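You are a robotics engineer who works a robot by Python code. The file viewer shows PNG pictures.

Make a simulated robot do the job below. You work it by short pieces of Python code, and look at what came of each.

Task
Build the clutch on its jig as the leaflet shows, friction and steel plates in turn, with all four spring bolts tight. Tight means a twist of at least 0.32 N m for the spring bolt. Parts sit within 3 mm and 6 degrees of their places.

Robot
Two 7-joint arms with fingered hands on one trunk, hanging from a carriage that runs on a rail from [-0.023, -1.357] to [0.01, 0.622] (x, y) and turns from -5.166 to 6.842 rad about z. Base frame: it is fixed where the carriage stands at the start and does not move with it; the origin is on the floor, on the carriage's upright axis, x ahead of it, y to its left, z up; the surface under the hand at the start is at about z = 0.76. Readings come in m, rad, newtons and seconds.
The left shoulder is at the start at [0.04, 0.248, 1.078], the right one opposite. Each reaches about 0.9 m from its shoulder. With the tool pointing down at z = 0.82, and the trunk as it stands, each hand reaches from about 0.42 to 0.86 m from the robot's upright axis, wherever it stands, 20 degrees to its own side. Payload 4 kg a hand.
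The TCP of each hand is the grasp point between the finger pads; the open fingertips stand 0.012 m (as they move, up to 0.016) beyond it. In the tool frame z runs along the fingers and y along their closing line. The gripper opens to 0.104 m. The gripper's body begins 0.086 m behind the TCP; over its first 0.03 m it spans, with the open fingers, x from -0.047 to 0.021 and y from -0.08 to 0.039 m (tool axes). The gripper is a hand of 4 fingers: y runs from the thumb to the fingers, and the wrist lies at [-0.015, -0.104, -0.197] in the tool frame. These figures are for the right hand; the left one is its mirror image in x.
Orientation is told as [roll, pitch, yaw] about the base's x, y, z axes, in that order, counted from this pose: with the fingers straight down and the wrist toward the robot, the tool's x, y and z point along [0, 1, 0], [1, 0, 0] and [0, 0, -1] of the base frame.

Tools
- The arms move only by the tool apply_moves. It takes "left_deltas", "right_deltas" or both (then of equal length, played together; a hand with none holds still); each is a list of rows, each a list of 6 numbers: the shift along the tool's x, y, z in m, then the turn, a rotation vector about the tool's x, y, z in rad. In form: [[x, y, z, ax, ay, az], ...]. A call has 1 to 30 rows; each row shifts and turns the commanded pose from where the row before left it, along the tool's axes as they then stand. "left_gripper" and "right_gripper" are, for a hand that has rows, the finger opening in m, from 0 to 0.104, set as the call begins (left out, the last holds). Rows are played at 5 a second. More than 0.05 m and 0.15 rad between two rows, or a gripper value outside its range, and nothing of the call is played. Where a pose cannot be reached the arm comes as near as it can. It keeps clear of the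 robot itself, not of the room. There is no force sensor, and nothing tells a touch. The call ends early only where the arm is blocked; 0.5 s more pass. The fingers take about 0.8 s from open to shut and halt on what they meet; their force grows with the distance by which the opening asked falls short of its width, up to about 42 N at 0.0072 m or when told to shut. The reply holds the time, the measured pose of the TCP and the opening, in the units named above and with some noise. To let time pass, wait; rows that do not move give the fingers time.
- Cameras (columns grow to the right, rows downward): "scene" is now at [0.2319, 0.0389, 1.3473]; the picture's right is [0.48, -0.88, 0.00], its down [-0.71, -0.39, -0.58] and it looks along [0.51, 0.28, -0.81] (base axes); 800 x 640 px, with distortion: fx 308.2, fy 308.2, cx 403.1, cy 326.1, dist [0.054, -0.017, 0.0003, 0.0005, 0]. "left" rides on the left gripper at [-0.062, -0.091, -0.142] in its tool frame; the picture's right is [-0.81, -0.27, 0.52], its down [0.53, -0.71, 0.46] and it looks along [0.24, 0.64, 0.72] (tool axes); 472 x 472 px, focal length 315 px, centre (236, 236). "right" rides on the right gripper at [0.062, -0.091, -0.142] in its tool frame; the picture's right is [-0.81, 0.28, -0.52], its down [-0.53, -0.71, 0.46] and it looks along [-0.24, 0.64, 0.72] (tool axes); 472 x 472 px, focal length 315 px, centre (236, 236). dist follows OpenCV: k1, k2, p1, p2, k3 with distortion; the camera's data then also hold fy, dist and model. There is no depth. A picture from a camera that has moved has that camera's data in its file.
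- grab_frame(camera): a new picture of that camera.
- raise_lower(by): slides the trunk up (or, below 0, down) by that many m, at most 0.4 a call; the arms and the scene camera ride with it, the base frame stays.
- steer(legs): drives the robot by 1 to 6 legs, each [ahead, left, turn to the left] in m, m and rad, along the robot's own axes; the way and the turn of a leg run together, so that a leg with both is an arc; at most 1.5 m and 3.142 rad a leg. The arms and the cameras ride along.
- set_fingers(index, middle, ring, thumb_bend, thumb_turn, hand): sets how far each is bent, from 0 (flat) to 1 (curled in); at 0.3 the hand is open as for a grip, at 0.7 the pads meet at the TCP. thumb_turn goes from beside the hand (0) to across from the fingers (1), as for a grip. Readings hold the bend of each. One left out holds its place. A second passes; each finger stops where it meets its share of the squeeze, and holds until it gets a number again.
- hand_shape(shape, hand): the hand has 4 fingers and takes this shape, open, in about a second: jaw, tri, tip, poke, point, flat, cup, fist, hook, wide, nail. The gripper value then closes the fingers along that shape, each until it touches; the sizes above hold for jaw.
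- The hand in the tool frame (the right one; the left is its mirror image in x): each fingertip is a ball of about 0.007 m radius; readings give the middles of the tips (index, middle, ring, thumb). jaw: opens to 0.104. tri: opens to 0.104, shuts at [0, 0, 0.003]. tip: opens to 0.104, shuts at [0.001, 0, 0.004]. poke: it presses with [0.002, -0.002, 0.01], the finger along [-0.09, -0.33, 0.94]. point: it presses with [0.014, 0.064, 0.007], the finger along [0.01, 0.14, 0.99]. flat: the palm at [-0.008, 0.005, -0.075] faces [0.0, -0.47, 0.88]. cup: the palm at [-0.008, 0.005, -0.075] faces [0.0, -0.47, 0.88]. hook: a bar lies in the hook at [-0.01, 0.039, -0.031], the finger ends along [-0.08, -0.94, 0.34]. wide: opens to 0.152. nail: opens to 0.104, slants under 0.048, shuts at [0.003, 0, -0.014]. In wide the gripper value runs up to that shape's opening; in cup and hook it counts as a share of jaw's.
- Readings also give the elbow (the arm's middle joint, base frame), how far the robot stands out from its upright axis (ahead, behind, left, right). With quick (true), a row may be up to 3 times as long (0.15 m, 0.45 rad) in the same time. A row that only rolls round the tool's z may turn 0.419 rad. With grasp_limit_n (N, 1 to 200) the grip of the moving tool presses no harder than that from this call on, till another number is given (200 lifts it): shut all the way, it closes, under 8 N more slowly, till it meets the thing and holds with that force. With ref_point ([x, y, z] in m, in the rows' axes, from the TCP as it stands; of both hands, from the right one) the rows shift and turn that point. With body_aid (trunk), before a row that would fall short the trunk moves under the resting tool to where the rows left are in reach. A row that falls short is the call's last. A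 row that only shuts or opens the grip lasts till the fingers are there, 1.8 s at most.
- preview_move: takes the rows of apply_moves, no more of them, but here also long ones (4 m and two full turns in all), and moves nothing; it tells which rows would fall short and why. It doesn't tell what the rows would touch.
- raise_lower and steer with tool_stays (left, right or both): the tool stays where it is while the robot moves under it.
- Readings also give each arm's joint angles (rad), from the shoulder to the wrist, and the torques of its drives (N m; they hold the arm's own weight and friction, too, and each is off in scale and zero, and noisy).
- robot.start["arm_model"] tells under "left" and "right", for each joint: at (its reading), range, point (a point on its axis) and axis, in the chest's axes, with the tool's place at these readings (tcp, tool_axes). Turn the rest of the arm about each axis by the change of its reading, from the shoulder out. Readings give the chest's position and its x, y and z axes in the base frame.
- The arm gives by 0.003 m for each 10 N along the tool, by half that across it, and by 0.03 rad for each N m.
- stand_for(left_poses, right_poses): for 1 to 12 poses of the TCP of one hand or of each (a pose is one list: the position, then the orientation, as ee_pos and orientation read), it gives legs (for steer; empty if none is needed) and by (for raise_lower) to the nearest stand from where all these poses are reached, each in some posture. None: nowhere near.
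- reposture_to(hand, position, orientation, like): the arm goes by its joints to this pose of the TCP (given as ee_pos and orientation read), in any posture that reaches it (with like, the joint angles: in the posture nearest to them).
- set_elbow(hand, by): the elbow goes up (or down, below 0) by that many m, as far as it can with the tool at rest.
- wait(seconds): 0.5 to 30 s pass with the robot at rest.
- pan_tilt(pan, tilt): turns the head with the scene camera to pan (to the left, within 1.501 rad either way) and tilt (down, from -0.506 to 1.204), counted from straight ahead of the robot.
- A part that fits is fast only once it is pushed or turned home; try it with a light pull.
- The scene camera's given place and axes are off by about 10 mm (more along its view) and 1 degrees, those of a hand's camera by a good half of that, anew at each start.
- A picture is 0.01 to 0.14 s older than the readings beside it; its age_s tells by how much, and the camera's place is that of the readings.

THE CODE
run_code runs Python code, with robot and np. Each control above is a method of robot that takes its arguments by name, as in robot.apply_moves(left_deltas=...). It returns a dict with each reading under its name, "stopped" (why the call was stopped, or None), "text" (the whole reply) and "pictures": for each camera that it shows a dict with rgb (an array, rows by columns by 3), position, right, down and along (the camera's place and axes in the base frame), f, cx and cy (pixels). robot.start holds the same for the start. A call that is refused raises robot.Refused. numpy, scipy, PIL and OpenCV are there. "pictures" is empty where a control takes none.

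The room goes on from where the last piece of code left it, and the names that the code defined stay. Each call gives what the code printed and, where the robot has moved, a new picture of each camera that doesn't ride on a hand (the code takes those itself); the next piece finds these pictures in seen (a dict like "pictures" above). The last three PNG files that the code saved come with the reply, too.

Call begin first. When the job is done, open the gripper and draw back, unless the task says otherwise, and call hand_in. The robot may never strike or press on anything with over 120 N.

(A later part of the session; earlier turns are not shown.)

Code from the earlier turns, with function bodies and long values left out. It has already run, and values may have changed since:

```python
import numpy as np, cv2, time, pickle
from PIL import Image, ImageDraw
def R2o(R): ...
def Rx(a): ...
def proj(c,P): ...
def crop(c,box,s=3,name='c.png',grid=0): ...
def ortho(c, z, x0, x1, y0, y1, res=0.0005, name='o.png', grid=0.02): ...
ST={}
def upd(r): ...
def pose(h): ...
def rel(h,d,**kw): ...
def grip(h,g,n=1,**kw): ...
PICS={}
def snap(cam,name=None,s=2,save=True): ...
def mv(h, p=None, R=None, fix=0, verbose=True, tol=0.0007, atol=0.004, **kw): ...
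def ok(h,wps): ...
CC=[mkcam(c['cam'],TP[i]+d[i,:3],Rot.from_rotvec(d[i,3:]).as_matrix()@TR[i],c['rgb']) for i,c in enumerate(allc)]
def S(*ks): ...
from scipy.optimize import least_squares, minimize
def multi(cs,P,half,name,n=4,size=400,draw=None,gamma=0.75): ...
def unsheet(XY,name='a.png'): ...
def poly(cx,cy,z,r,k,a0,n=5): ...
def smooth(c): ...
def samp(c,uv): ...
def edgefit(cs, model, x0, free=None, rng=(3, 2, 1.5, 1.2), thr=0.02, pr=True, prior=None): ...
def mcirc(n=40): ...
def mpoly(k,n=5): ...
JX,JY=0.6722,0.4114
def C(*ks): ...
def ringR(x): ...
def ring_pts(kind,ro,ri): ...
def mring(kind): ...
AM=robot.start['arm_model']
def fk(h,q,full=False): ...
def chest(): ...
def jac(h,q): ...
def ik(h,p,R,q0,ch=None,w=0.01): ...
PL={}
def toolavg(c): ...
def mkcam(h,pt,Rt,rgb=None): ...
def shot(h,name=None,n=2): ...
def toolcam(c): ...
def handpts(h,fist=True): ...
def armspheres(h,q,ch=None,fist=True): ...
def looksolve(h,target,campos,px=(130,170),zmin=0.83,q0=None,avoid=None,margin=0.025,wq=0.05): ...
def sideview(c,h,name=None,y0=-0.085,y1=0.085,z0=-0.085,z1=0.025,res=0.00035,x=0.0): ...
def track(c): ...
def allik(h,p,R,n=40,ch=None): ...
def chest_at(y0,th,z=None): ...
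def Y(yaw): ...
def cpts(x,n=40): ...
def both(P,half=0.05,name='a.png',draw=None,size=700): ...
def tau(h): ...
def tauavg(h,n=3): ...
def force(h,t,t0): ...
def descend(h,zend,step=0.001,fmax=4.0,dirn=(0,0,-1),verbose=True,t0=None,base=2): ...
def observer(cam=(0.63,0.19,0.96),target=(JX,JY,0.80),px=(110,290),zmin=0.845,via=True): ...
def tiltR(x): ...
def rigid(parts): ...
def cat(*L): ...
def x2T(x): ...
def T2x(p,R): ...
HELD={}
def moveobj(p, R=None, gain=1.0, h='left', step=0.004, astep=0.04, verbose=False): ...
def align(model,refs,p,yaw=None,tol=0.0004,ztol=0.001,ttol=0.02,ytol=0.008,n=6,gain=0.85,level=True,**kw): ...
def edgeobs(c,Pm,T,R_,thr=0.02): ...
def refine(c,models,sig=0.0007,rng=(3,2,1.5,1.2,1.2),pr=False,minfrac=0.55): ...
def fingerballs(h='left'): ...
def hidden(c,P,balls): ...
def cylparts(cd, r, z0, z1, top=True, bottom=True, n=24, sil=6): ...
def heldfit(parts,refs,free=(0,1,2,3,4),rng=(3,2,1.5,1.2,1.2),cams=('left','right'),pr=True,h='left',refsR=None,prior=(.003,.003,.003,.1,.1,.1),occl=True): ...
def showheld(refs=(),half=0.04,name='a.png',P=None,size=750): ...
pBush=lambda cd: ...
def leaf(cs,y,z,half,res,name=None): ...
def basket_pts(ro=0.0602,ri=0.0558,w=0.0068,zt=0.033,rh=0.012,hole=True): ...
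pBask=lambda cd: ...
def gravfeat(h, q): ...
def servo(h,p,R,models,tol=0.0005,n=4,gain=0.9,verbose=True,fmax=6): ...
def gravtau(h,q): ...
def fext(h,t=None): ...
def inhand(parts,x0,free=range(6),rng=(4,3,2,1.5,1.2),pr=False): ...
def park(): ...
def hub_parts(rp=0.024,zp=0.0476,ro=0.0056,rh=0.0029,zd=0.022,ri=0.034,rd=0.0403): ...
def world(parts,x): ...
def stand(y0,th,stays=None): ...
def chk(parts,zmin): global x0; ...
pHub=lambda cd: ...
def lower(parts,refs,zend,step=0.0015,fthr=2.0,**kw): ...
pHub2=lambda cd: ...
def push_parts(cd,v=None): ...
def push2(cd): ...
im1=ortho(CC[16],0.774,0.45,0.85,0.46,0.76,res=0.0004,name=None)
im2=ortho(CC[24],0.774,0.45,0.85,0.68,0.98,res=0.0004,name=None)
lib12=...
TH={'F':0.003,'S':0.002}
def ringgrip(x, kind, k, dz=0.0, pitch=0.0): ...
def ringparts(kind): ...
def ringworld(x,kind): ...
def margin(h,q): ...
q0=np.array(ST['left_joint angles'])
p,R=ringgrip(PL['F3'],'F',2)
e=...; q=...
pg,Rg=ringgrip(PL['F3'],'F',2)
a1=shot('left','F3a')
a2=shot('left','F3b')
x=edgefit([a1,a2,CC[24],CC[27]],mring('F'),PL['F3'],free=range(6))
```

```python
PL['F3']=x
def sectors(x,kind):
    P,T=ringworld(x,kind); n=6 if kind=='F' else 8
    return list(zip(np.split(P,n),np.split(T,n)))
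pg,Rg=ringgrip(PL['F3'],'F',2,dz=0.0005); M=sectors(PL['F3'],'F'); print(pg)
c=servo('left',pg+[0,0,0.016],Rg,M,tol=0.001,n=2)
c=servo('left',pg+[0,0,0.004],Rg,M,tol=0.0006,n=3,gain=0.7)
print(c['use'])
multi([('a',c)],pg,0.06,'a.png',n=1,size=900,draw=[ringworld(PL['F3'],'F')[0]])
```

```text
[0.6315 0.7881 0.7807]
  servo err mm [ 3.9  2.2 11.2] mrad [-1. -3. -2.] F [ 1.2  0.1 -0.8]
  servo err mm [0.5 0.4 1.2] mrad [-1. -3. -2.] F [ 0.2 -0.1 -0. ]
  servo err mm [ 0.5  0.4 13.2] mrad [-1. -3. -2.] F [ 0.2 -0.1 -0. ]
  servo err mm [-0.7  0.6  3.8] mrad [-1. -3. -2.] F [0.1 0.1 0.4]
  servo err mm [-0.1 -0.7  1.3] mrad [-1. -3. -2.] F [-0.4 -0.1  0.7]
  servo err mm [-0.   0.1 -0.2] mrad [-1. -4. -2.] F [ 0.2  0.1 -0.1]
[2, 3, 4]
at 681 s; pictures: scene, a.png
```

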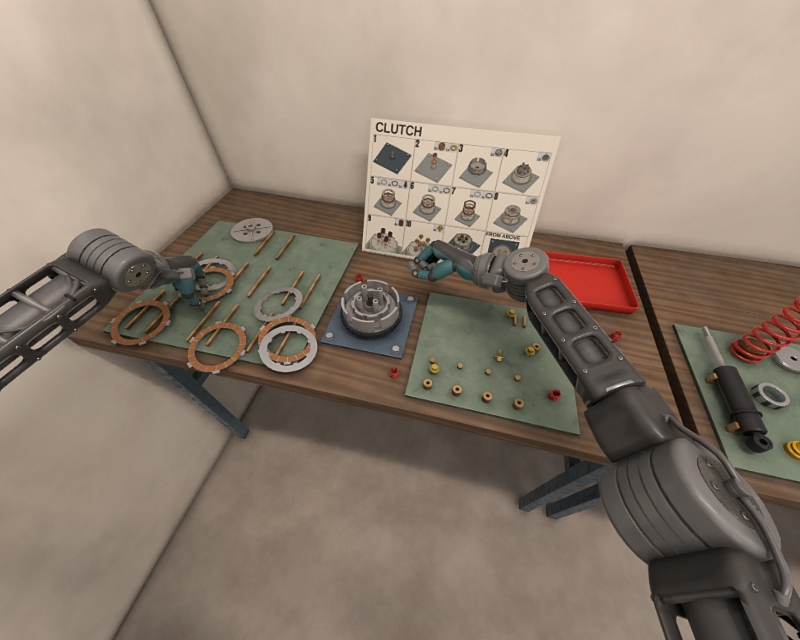

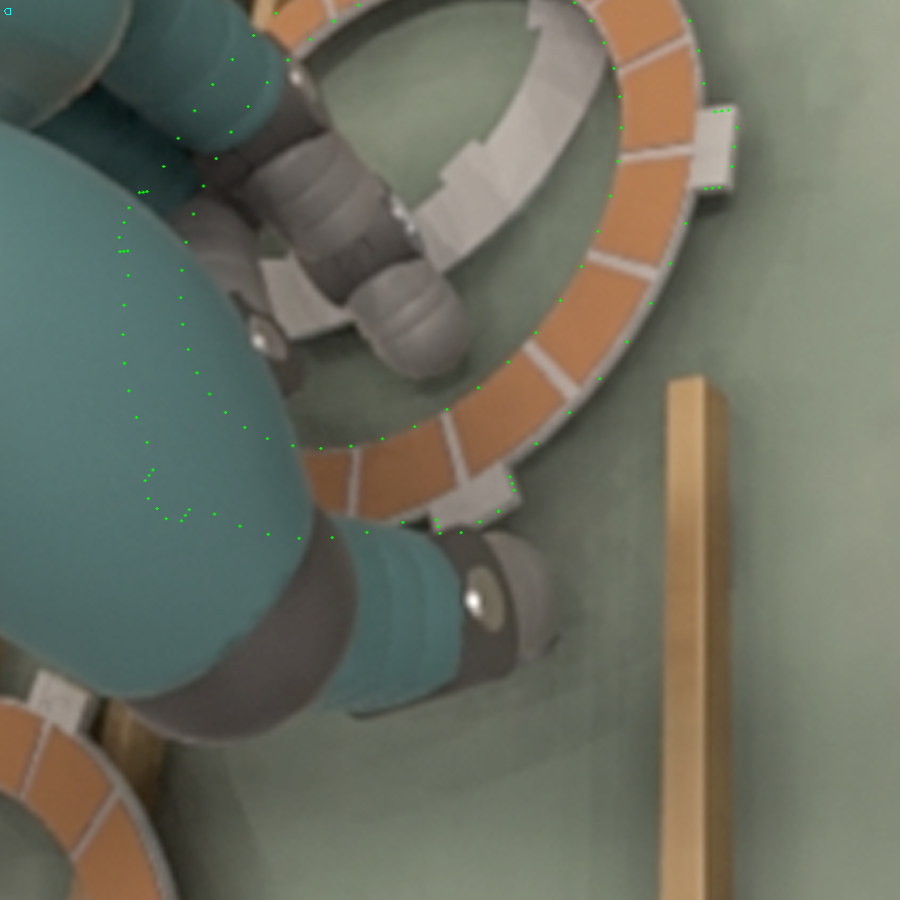

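```python
for i in range(4):
    rel('left',[0,0,-0.001],verbose=False); F=fext('left'); print(pose('left')[0],np.round(F,1))
    if F[2]>2.5: break
c=refine(shot('left'),M); print(c['tool'][0]-pg)
grip('left',0.0,n=3,grasp_limit_n=12); print(ST['left_fingertips'],fext('left'))
pF=ringparts('F'); pt,Rt=pose('left'); HELD['T']=(Rt.T@(PL['F3'][:3]-pt),Rt.T@ringR(PL['F3']))
x=heldfit(pF,(),free=range(6),cams=('left',)); print(PL['F3'])
showheld(half=0.08,size=900)
```

```text
[0.631  0.7863 0.783 ] [-0.8 -0.2  0.7]
[0.6319 0.7876 0.7825] [-0.7 -0.2  0.9]
[0.6326 0.7861 0.78  ] [0.1 0.  0.9]
[0.631  0.7878 0.7815] [-0.5 -0.2  1.4]
[-0.0001  0.0002  0.    ]
left p [0.631  0.7878 0.7812] o [ 0.036 -0.024  0.383] gap 0.0088 err mm [-0.4 -0.4  0.8] mrad [-1.  1.  1.] t 685.5
[[-0.0014, 0.0021, 0.0007], [0.0079, -0.0028, -0.0576], [0.0241, -0.0062, -0.0644], [0.0, -0.0081, 0.0003]] [ 0.5405  0.0516 -0.4639]
  obj [ 0.6784  0.8071  0.7804  0.072  -0.052   1.4266] in hand [-0.1 50.8  1.8] [None]
[ 0.6778  0.8069  0.7792  0.0434 -0.0055  1.4319  0.0553  0.0422]
at 686 s; pictures: scene, a.png
```

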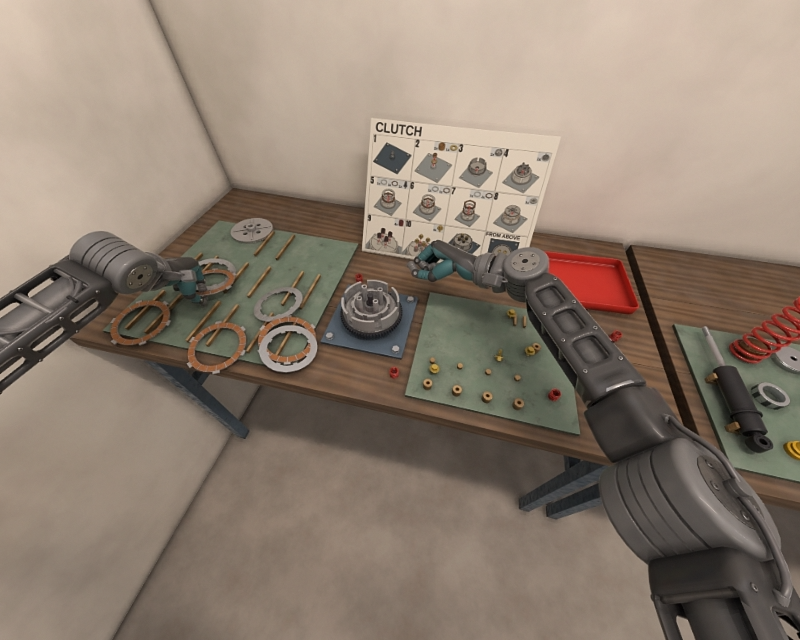

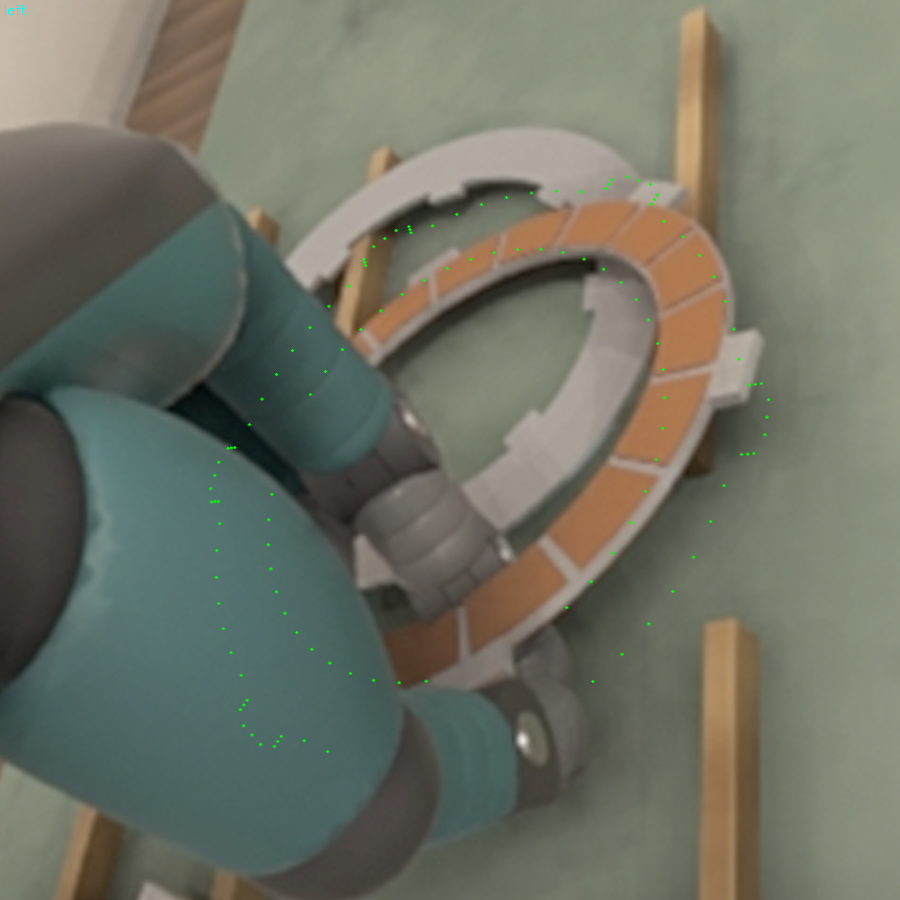

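```python
c=shot('left','F3c'); snap('scene','sc',save=False)
multi([('L',c)],pg+[0.03,0.01,0.01],0.09,'a.png',n=1,size=1000)
crop(PICS['sc'],(140,230,260,330),s=8,name='b.png')
print(ST['left_bend'],ST['left_fingertips'])
```

```text
[0.72, 1.0, 1.0, 0.67, 1.0] [[-0.0014, 0.0021, 0.0007], [0.0079, -0.0028, -0.0576], [0.0241, -0.0062, -0.0644], [0.0, -0.0081, 0.0003]]
at 686 s; pictures: a.png, b.png
```

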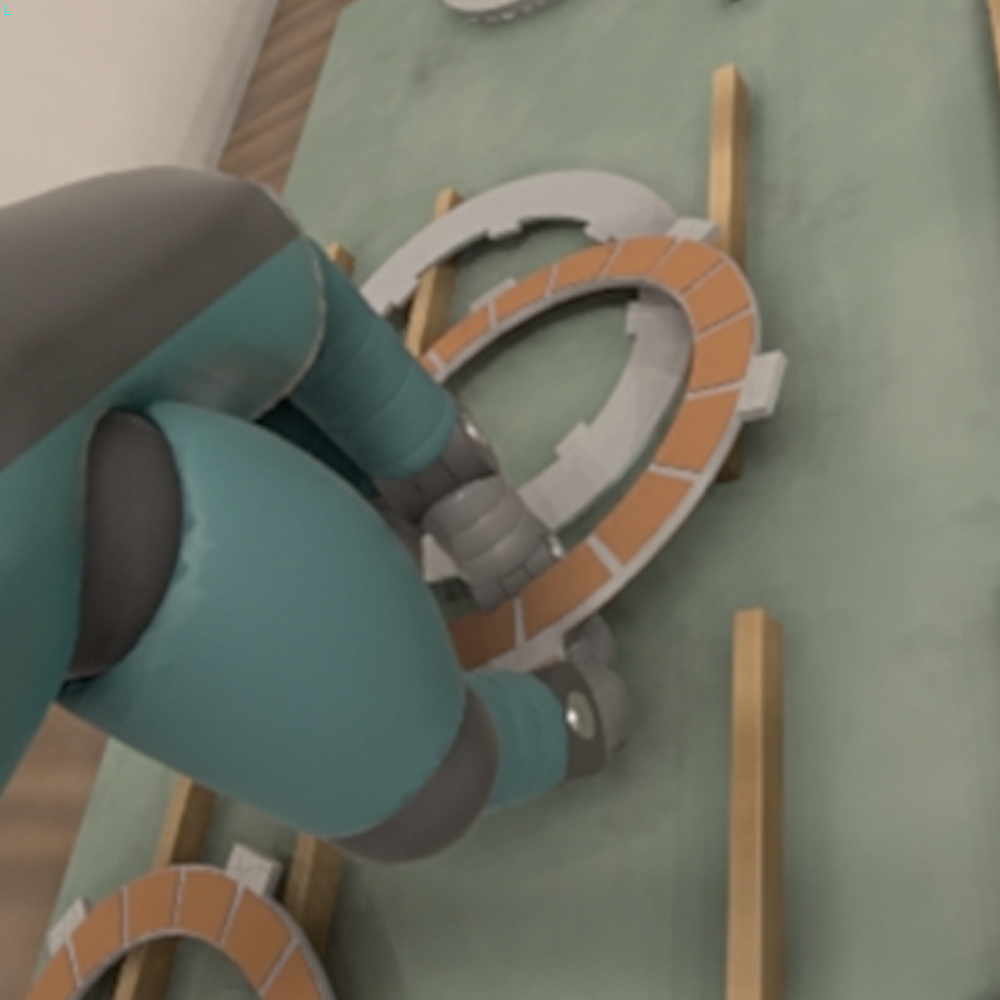

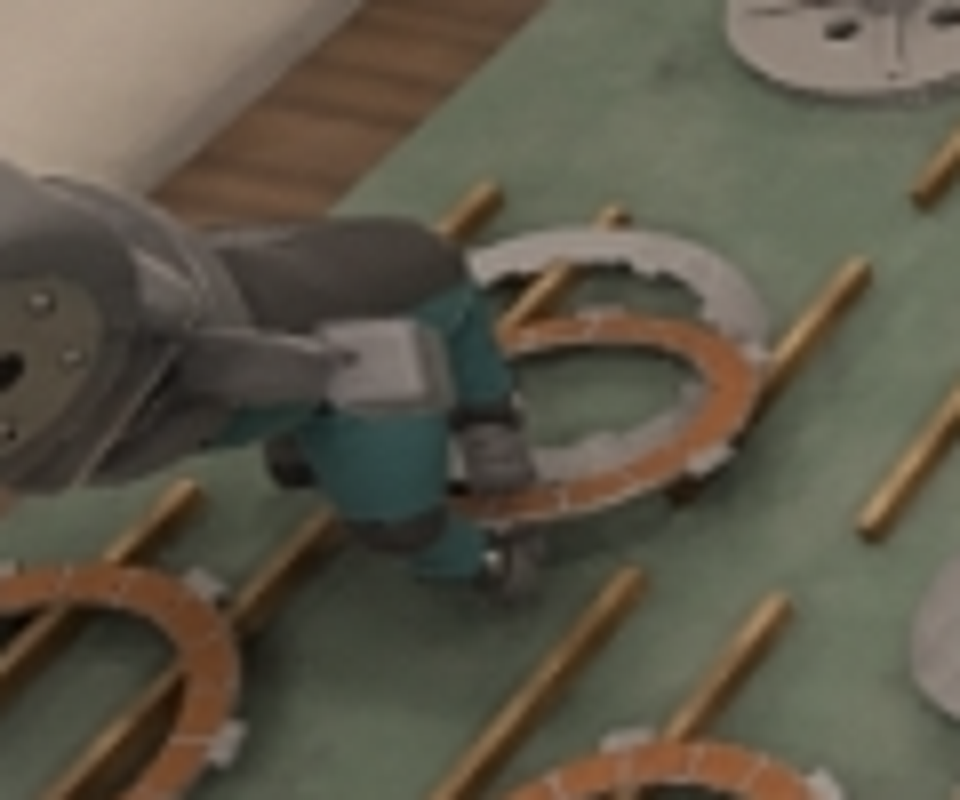

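```python
def ringclick(c,pts,x0,kind='F'):
    # pts: list of (pixel, point in ring frame)
    def f(x): return np.concatenate([proj(c,x[:3]+ringR(x)@np.array(P))-uv for uv,P in pts]+[(x-x0[:6])*[30,30,30,1,1,1]])
    s=least_squares(f,x0[:6],x_scale=1e-3); print('res',np.round(s.fun,1)); return np.concatenate([s.x,x0[6:]])
def pol(r,deg,z=0): return [r*np.cos(np.radians(deg)),r*np.sin(np.radians(deg)),z]
U=lambda XY:unsheet(XY)[1]
x1=ringclick(c,[(U((740,388)),pol(0.055,180)),(U((675,395)),pol(0.0425,180)),(U((680,240)),pol(0.055,240)),(U((660,283)),pol(0.0425,240)),(U((487,305)),pol(0.055,300)),(U((520,640)),pol(0.055,140-20)),(U((617,570)),pol(0.055,140)),(U((698,478)),pol(0.055,160))],PL['F3'])
x1=edgefit([c],mring('F'),x1,free=range(6))
pt,Rt=c['tool']
for r in (0.06,0.04225): print(Rt.T@(x1[:3]+ringR(x1)@pol(r,120)-pt))
multi([('L',c)],pg+[0.03,0.01,0.01],0.09,'a.png',n=1,size=1000,draw=[ringworld(x1,'F')[0]])
```

```text
res [ 0.9 -0.7  1.8  1.1  1.1  0.4 -4.8  0.3  1.8 -0.8 -0.3  0.3 -0.1 -0.4 -0.4 -0.3  0.1 -0.1  0.2 -0.1  0.2 -0. ]
fit [ 0.6796  0.8036  0.7857 -0.0152  0.2021  1.4316  0.0553  0.0422] n 75 med 0.28
[-0.0036 -0.008  -0.0166]
[-0.0037  0.0093 -0.0128]
at 686 s; pictures: a.png
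```

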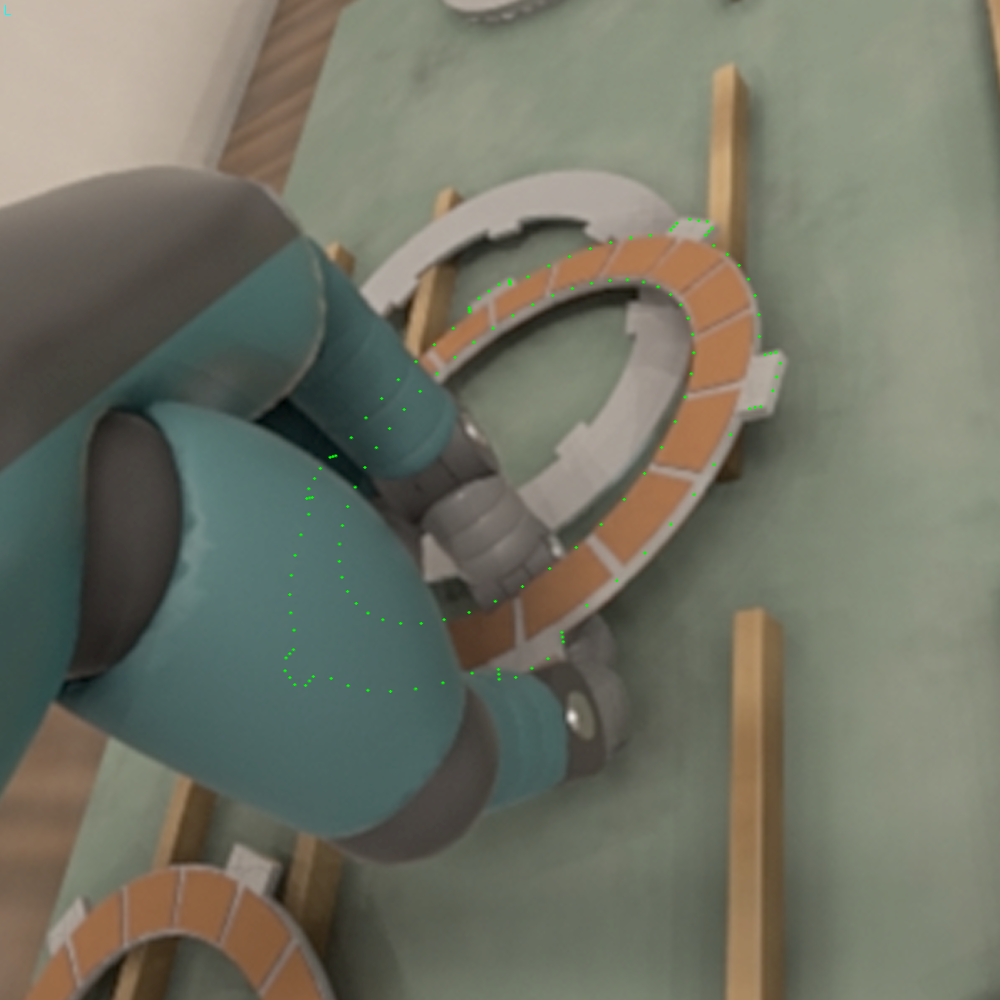

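```python
for g in (0.006,0.012,0.018,0.028):
    grip('left',g,n=1,verbose=False); print(g,ST['left_finger_gap'],np.array(ST['left_fingertips'])[[0,3]].ravel(),np.round(fext('left'),1))
c=shot('left')
x=edgefit([c],mring('F'),PL['F3'],free=range(6),rng=(6,4,3,2,1.5)); print(PL['F3'])
multi([('L',c)],pg+[0.03,0.01,0.01],0.09,'a.png',n=1,size=1000,draw=[ringworld(x,'F')[0]])
```

```text
0.006 0.0064 [-0.0028  0.0028  0.0018  0.     -0.0081  0.0003] [ 0.2  0.2 -0.3]
0.012 0.0116 [-0.0013  0.0096  0.0033  0.0004 -0.0114  0.003 ] [ 0.2 -0.   0.3]
0.018 0.0194 [-0.001   0.013   0.0028  0.0006 -0.0157  0.0018] [-0.3 -0.2  0.4]
0.028 0.0274 [-0.0001  0.0209  0.0039  0.0002 -0.0243  0.0041] [-2.1 -0.6  4.4]
fit [ 0.687   0.8125  0.7656 -0.0211 -0.254   1.3381  0.0553  0.0422] n 79 med 0.55
[ 0.6778  0.8069  0.7792  0.0434 -0.0055  1.4319  0.0553  0.0422]
at 690 s; pictures: scene, a.png
```

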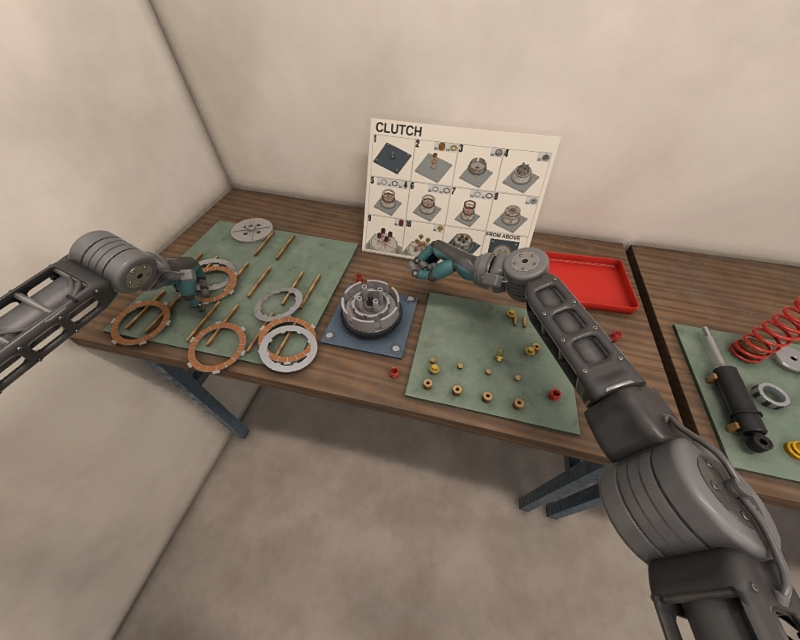

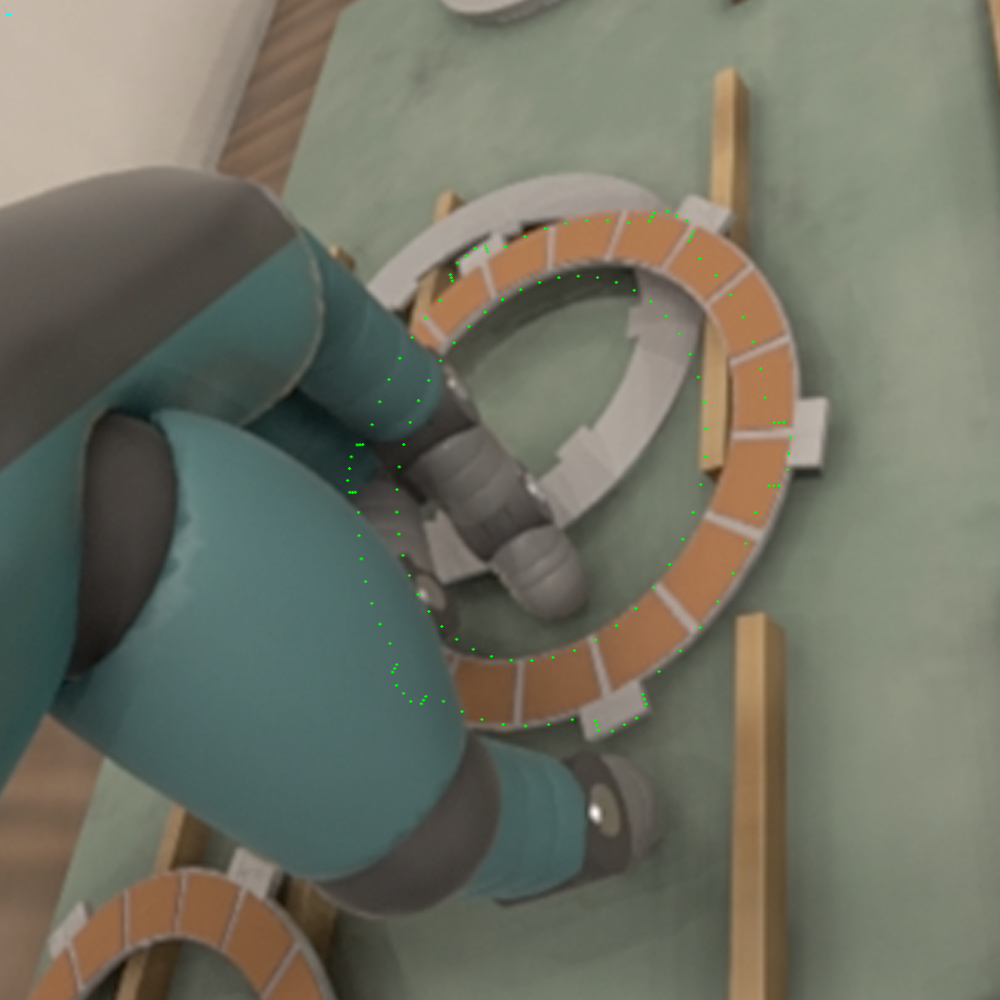

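```python
rel('left',[0,0,0.02],step=0.005); a1=shot('left')
rel('left',[-0.02,0.0,0.04],step=0.02); a2=shot('left')
mv('left',[0.66,0.84,0.86],Y(-0.5)); a3=shot('left')
x0=PL['F3'].copy(); x0[:5]=[0.677,0.802,0.777,0.05,-0.11]
x=edgefit([a1,a2,a3],mring('F'),x0,free=range(6),rng=(6,4,3,2,1.5,1.2)); print(PL['F3'])
multi([('1',a1),('2',a2),('3',a3)],x[:3],0.08,'a.png',n=3,size=650,draw=[ringworld(x,'F')[0]])
```

```text
left p [0.6316 0.7887 0.8004] o [ 0.035 -0.02   0.382] gap 0.0278 err mm [ 0.2  0.5 -0. ] mrad [-3.  4. -0.] t 691.1
left p [0.6112 0.7889 0.8392] o [ 0.038 -0.022  0.381] gap 0.0278 err mm [-0.2  0.7 -1.2] mrad [ 1.  3. -1.] t 692.1
left p [0.6612 0.8393 0.8601] o [-0.003 -0.006 -0.502] gap 0.0278 err mm [ 1.2 -0.7  0.1] mrad [-6. -4. -2.] t 694.5
fit [ 0.6805  0.8012  0.7788  0.04   -0.0901  1.4561  0.0553  0.0422] n 318 med 0.4
[ 0.6778  0.8069  0.7792  0.0434 -0.0055  1.4319  0.0553  0.0422]
at 695 s; pictures: scene, a.png
```

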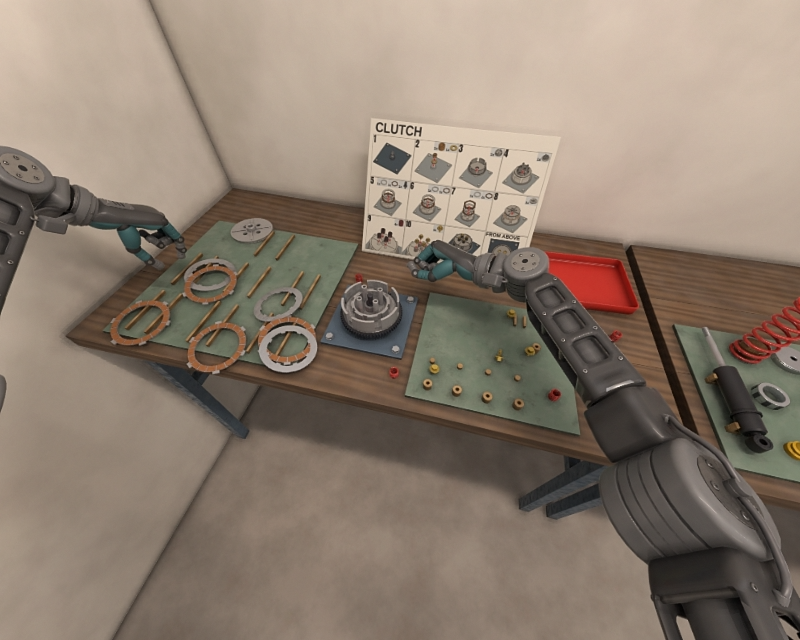

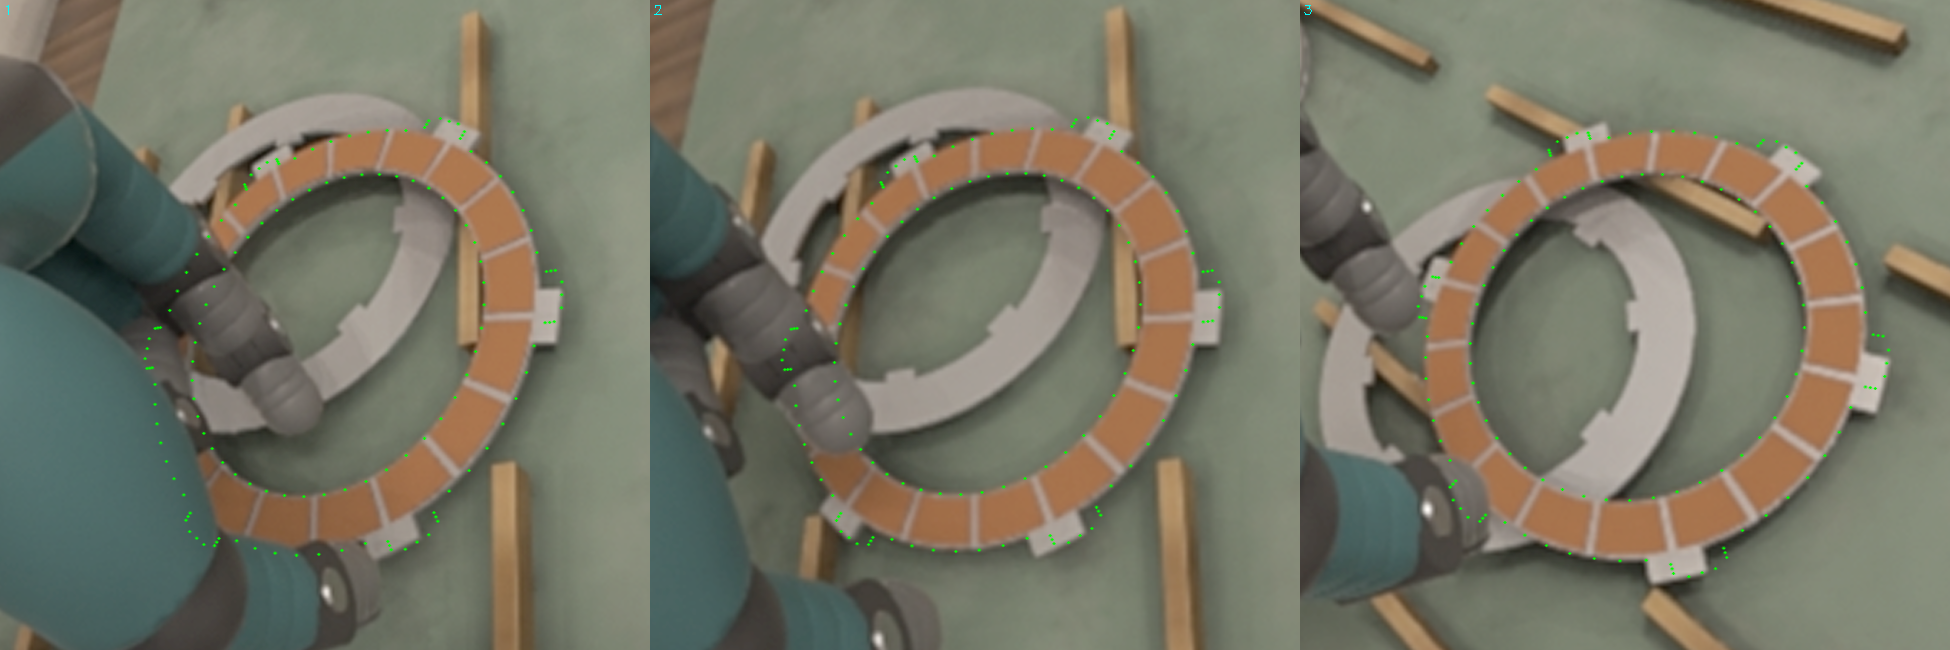

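```python
lib13='''
def ringfit(cs,kind,x0,rng=(6,4,3,2,1.5,1.2),scan=True,pr=True):
    x=edgefit(cs,mring(kind),x0,free=range(5),rng=rng,pr=False)
    if scan:
        per=np.pi/3 if kind=='F' else np.pi/4; best=[]
        P,T=ring_pts(kind,x[6],x[7]); r=np.hypot(P[:,0],P[:,1]); k=(r>0.056) if kind=='F' else (r<0.0408)&(np.abs(r-x[7])>1e-5)
        ds=np.arange(-per/2,per/2,0.008)
        for d in ds:
            y=x.copy();y[5]+=d;R=ringR(y);s=0
            for c in cs:
                W=y[:3]+P[k]@R.T;uv=proj(c,W);t=proj(c,W+T[k]@R.T*1e-4)-uv;t/=np.linalg.norm(t,axis=1,keepdims=True);n=np.stack([-t[:,1],t[:,0]],1)
                s+=np.minimum(np.linalg.norm(samp(c,uv+n*0.8)-samp(c,uv-n*0.8),axis=-1),0.12).sum()
            best.append(s)
        x[5]+=ds[int(np.argmax(best))]
    return edgefit(cs,mring(kind),x,free=range(6),rng=(2,1.5,1.2),pr=pr)
'''
open('lib13.py','w').write(lib13);exec(lib13)
PL['F3']=ringfit([a1,a2,a3],'F',x)
mv('left',[0.62,0.60,0.98],Y(0))
qa,_=ik('left',[0.62,0.44,0.98],Y(0),np.array(ST['left_joint angles']))
p,R,q=looksolve('right',[0.62,0.44,0.99],np.array([0.62,0.25,0.99]),px=(130,330),zmin=0.87,avoid=qa)
print(ok('right',[(pose('right')[0]+[0,-0.03,0.05],pose('right')[1]),(p,R)]))
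```

```text
fit [ 0.6805  0.8012  0.779   0.0401 -0.0947  1.3716  0.0553  0.0422] n 379 med 0.36
left p [0.6202 0.5994 0.9785] o [ 0.003  0.002 -0.001] gap 0.0278 err mm [ 0.2 -0.6 -1.5] mrad [ 3.  2. -1.] t 696.8
look p [0.6853 0.4092 0.994 ] o [ 1.3241 -0.8023  0.431 ] cam [0.6164 0.2386 0.997 ] px [118. 335.] q [ 1.23 -0.08 -0.8   0.56  2.61 -0.92 -0.93] cost 0.056
True
at 697 s; pictures: scene
```

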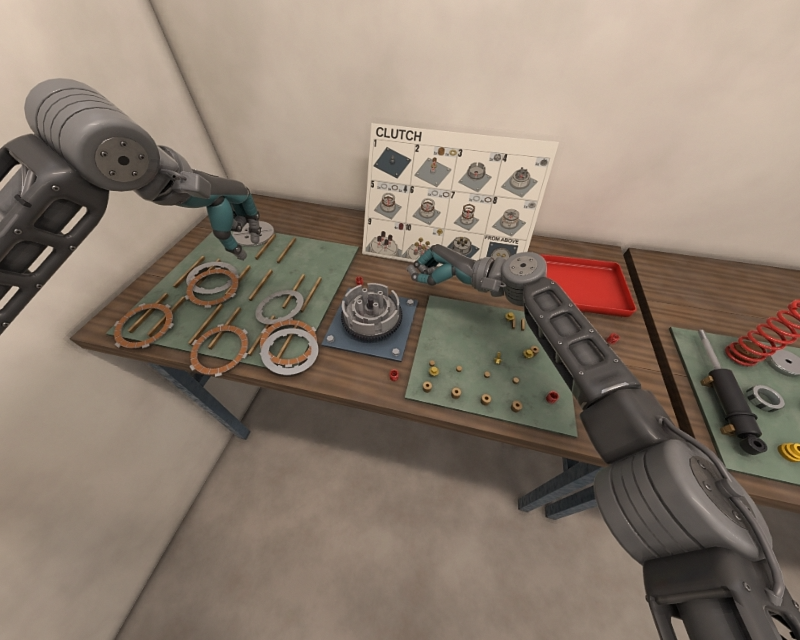

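```python
mv('right',pose('right')[0]+[0,-0.03,0.05],verbose=False); mv('right',p+[0,-0.01,0],R)
mv('left',[0.605,0.46,0.985],Y(0))
ims=[]
def sv(lbl,y0=-0.05,y1=0.05,res=0.00016):
    c=shot('right'); pt,Rt=pose('left')
    ys=np.arange(y0,y1,res);zs=np.arange(-0.06,0.025,res);Z,Yy=np.meshgrid(zs,ys,indexing='ij')
    W=pt+np.stack([0*Z.ravel(),Yy.ravel(),Z.ravel()],1)@Rt.T; uv=proj(c,W).astype(np.float32)
    im=cv2.remap(c['rgb'],uv[:,0].reshape(Z.shape),uv[:,1].reshape(Z.shape),cv2.INTER_CUBIC); im=np.clip(255*(im/255.)**0.7,0,255).astype(np.uint8)
    for z in np.arange(-0.06,0.025,0.01):
        for y in np.arange(np.ceil(y0*100)/100,y1,0.01): cv2.drawMarker(im,(int((y-y0)/res),int((z+0.06)/res)),(0,255,255) if abs(z)>1e-6 else (255,0,0),cv2.MARKER_CROSS,5)
    tp=np.array(ST['left_fingertips'])
    for t in tp[[0,3]]: cv2.circle(im,(int((t[1]-y0)/res),int((t[2]+0.06)/res)),int(0.007/res),(0,255,0),1)
    cv2.putText(im,lbl,(5,20),0,0.6,(255,255,0),2); print(lbl,ST['left_finger_gap'],ST['left_bend'],tp[[0,1,3]].ravel()); return im
grip('left',0.017,n=2,verbose=False); ims.append(sv('tip 17'))
grip('left',0.056,n=2,verbose=False); ims.append(sv('tip 56'))
grip('left',0.068,n=2,verbose=False); ims.append(sv('tip 68'))
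upd(robot.hand_shape(shape='nail',hand='left'))
for g in (0.028,0.017,0.008):
    grip('left',g,n=3,verbose=False); ims.append(sv('nail %d'%(g*1000)))
Image.fromarray(np.vstack([np.hstack(ims[:3]),np.hstack(ims[3:])])).save('a.png')
```

```text
right p [0.6878 0.3992 0.9911] o [ 1.325 -0.808  0.434] gap 0.0001 err mm [ 2.5 -0.  -2.9] mrad [ 3. -5.  4.] t 699.4
left p [0.6056 0.4611 0.9847] o [0.003 0.002 0.001] gap 0.0278 err mm [ 0.6  1.1 -0.3] mrad [3. 2. 1.] t 700.7
tip 17 0.0164 [0.63, 0.93, 0.95, 0.63, 1.0] [ 0.      0.016   0.0041  0.0083 -0.0038 -0.0472 -0.0001 -0.0158  0.0033]
tip 56 0.0549 [0.48, 0.93, 0.95, 0.49, 1.0] [-0.0002  0.0341  0.0048  0.0095 -0.0045 -0.0472  0.0004 -0.0359  0.0032]
tip 68 0.0682 [0.44, 0.93, 0.95, 0.44, 1.0] [-0.0002  0.0404  0.0046  0.0095 -0.0045 -0.0472  0.0004 -0.042   0.0032]
nail 28 0.0268 [0.71, 0.93, 0.95, 0.5, 1.0] [-0.002   0.0205 -0.0128  0.0095 -0.0045 -0.0472 -0.0025 -0.0219 -0.0139]
nail 17 0.0166 [0.72, 0.93, 0.95, 0.5, 1.0] [-0.0023  0.0163 -0.013   0.0095 -0.0045 -0.0472 -0.0013 -0.0169 -0.0149]
nail 8 0.0081 [0.75, 0.94, 0.95, 0.5, 1.0] [-0.0037  0.0102 -0.0138  0.009  -0.0039 -0.0469 -0.0028 -0.0096 -0.0157]
at 710 s; pictures: scene, a.png
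```

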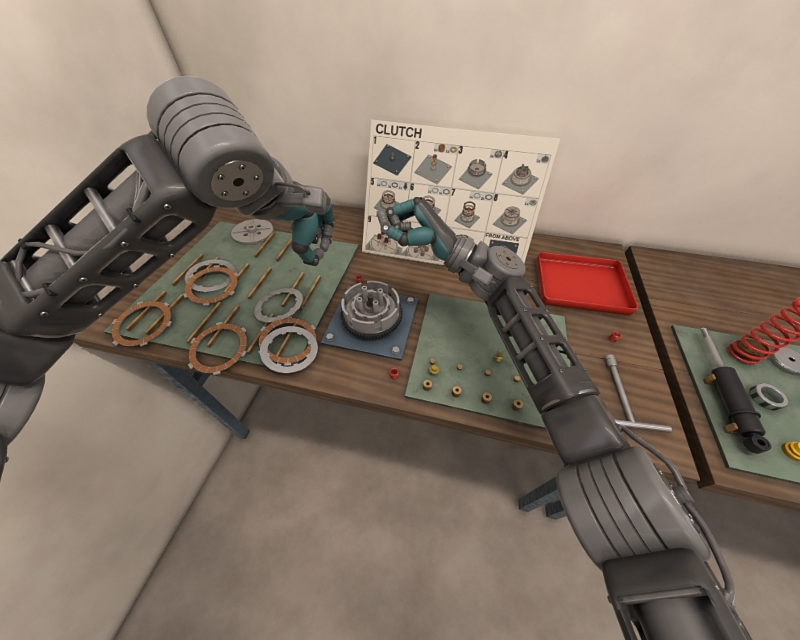

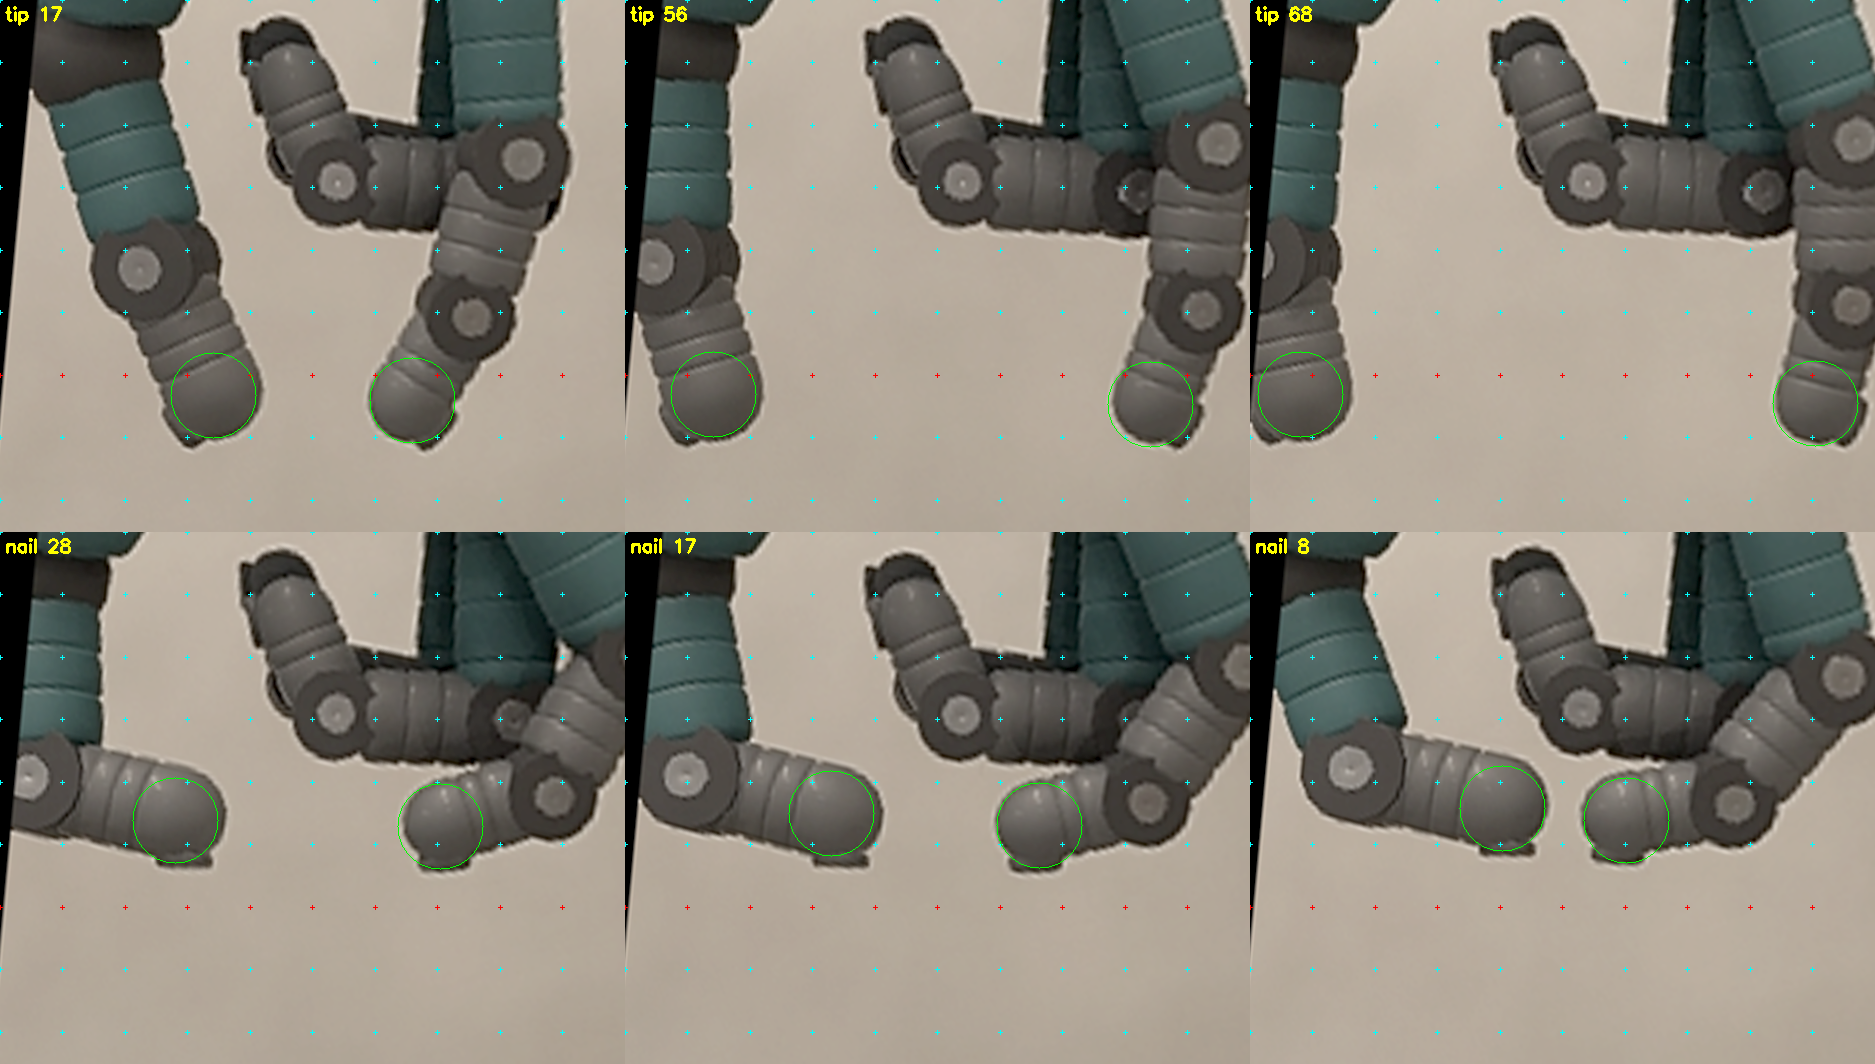

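```python
lib14='''
def ringgrip(x,kind,k,dz=0.0,pitch=0.0,flip=False,zb=0.0037):
    a=k*(np.pi/3 if kind=='F' else np.pi/4); R=ringR(x); u=R@np.array([np.cos(a),np.sin(a),0]); n=R[:,2]
    rm=(0.060+0.04225)/2 if kind=='F' else (0.055+0.0383)/2
    g=np.array(x[:3])+u*rm+n*(-TH[kind]/2+dz)
    ty=u if flip else -u;tz=-n;Rt=np.stack([np.cross(ty,tz),ty,tz],1)@Rx(-pitch)
    return g-Rt@np.array([0,-0.0008,zb]),Rt
def sectors(x,kind):
    P,T=ringworld(x,kind); n=6 if kind=='F' else 8
    return list(zip(np.split(P,n),np.split(T,n)))
def edges_in_tool(x,kind,k,c):
    pt,Rt=c['tool']; a=k*(60 if kind=='F' else 45)
    return np.round([Rt.T@(x[:3]+ringR(x)@pol(r,a)-pt)*1000 for r in ((0.06,0.04225) if kind=='F' else (0.055,0.0383))],1).ravel()
'''
open('lib14.py','w').write(lib14);exec(lib14)
mv('left',[0.62,0.62,0.97],Y(0),verbose=False)
upd(robot.hand_shape(shape='tip',hand='left')); grip('left',0.026,n=2,grasp_limit_n=6)
for k in range(6):
    p,R=ringgrip(PL['F3'],'F',k); print(k,p,R2o(R))
pg,Rg=ringgrip(PL['F3'],'F',5,dz=0.0015,flip=True); M=sectors(PL['F3'],'F'); print(pg,R2o(Rg))
mv('left',pg+[0,0,0.06],Rg)
c=servo('left',pg+[0,0,0.02],Rg,M,tol=0.001,n=2)
c=servo('left',pg+[0,0,0.009],Rg,M,tol=0.0007,n=2,gain=0.7)
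multi([('a',c)],pg,0.07,'a.png',n=1,size=900,draw=[ringworld(PL['F3'],'F')[0]])
```

```text
left p [0.6195 0.6195 0.9726] o [-0.002  0.002  0.006] gap 0.0245 err mm [-0.5 -0.5  2.6] mrad [-2.  2.  6.] t 715.0
0 [0.6901 0.8504 0.7841] [ 0.085   0.058  -1.7676]
1 [0.6426 0.8345 0.779 ] [ 0.0928 -0.0444 -0.7249]
2 [0.6328 0.7852 0.776 ] [ 0.0078 -0.1025  0.324 ]
3 [0.6704 0.7519 0.7783] [-0.085 -0.058  1.374]
4 [0.7179 0.7678 0.7834] [-0.0928  0.0444  2.4167]
5 [0.7277 0.8171 0.7863] [-0.0078  0.1025 -2.8176]
[0.7291 0.8175 0.788 ] [ 0.0078 -0.1025  0.324 ]
left p [0.731  0.8192 0.8446] o [ 0.003 -0.098  0.318] gap 0.0249 err mm [ 1.9  1.7 -3.4] mrad [-6.  3. -6.] t 716.9
  servo err mm [ 0.8  1.7 37.3] mrad [-6.  3. -5.] F [-0.6 -0.5  0.5]
  servo err mm [ 0.4 -1.4  5.2] mrad [ 8. -5.  4.] F [-0.1 -0.1 -0.1]
  servo err mm [ 0.1 -0.3  0. ] mrad [-3.  2.  5.] F [ 0.8  0.1 -0.6]
  servo err mm [ 0.1 -0.3 11. ] mrad [-3.  2.  5.] F [ 0.8  0.1 -0.6]
  servo err mm [-1.2  0.5  3.8] mrad [-3.  1.  3.] F [ 0.4  0.2 -0.4]
  servo err mm [-1.1 -0.3  1.8] mrad [-3.  1.  3.] F [-0.7 -0.4  0.8]
at 720 s; pictures: scene, a.png
```

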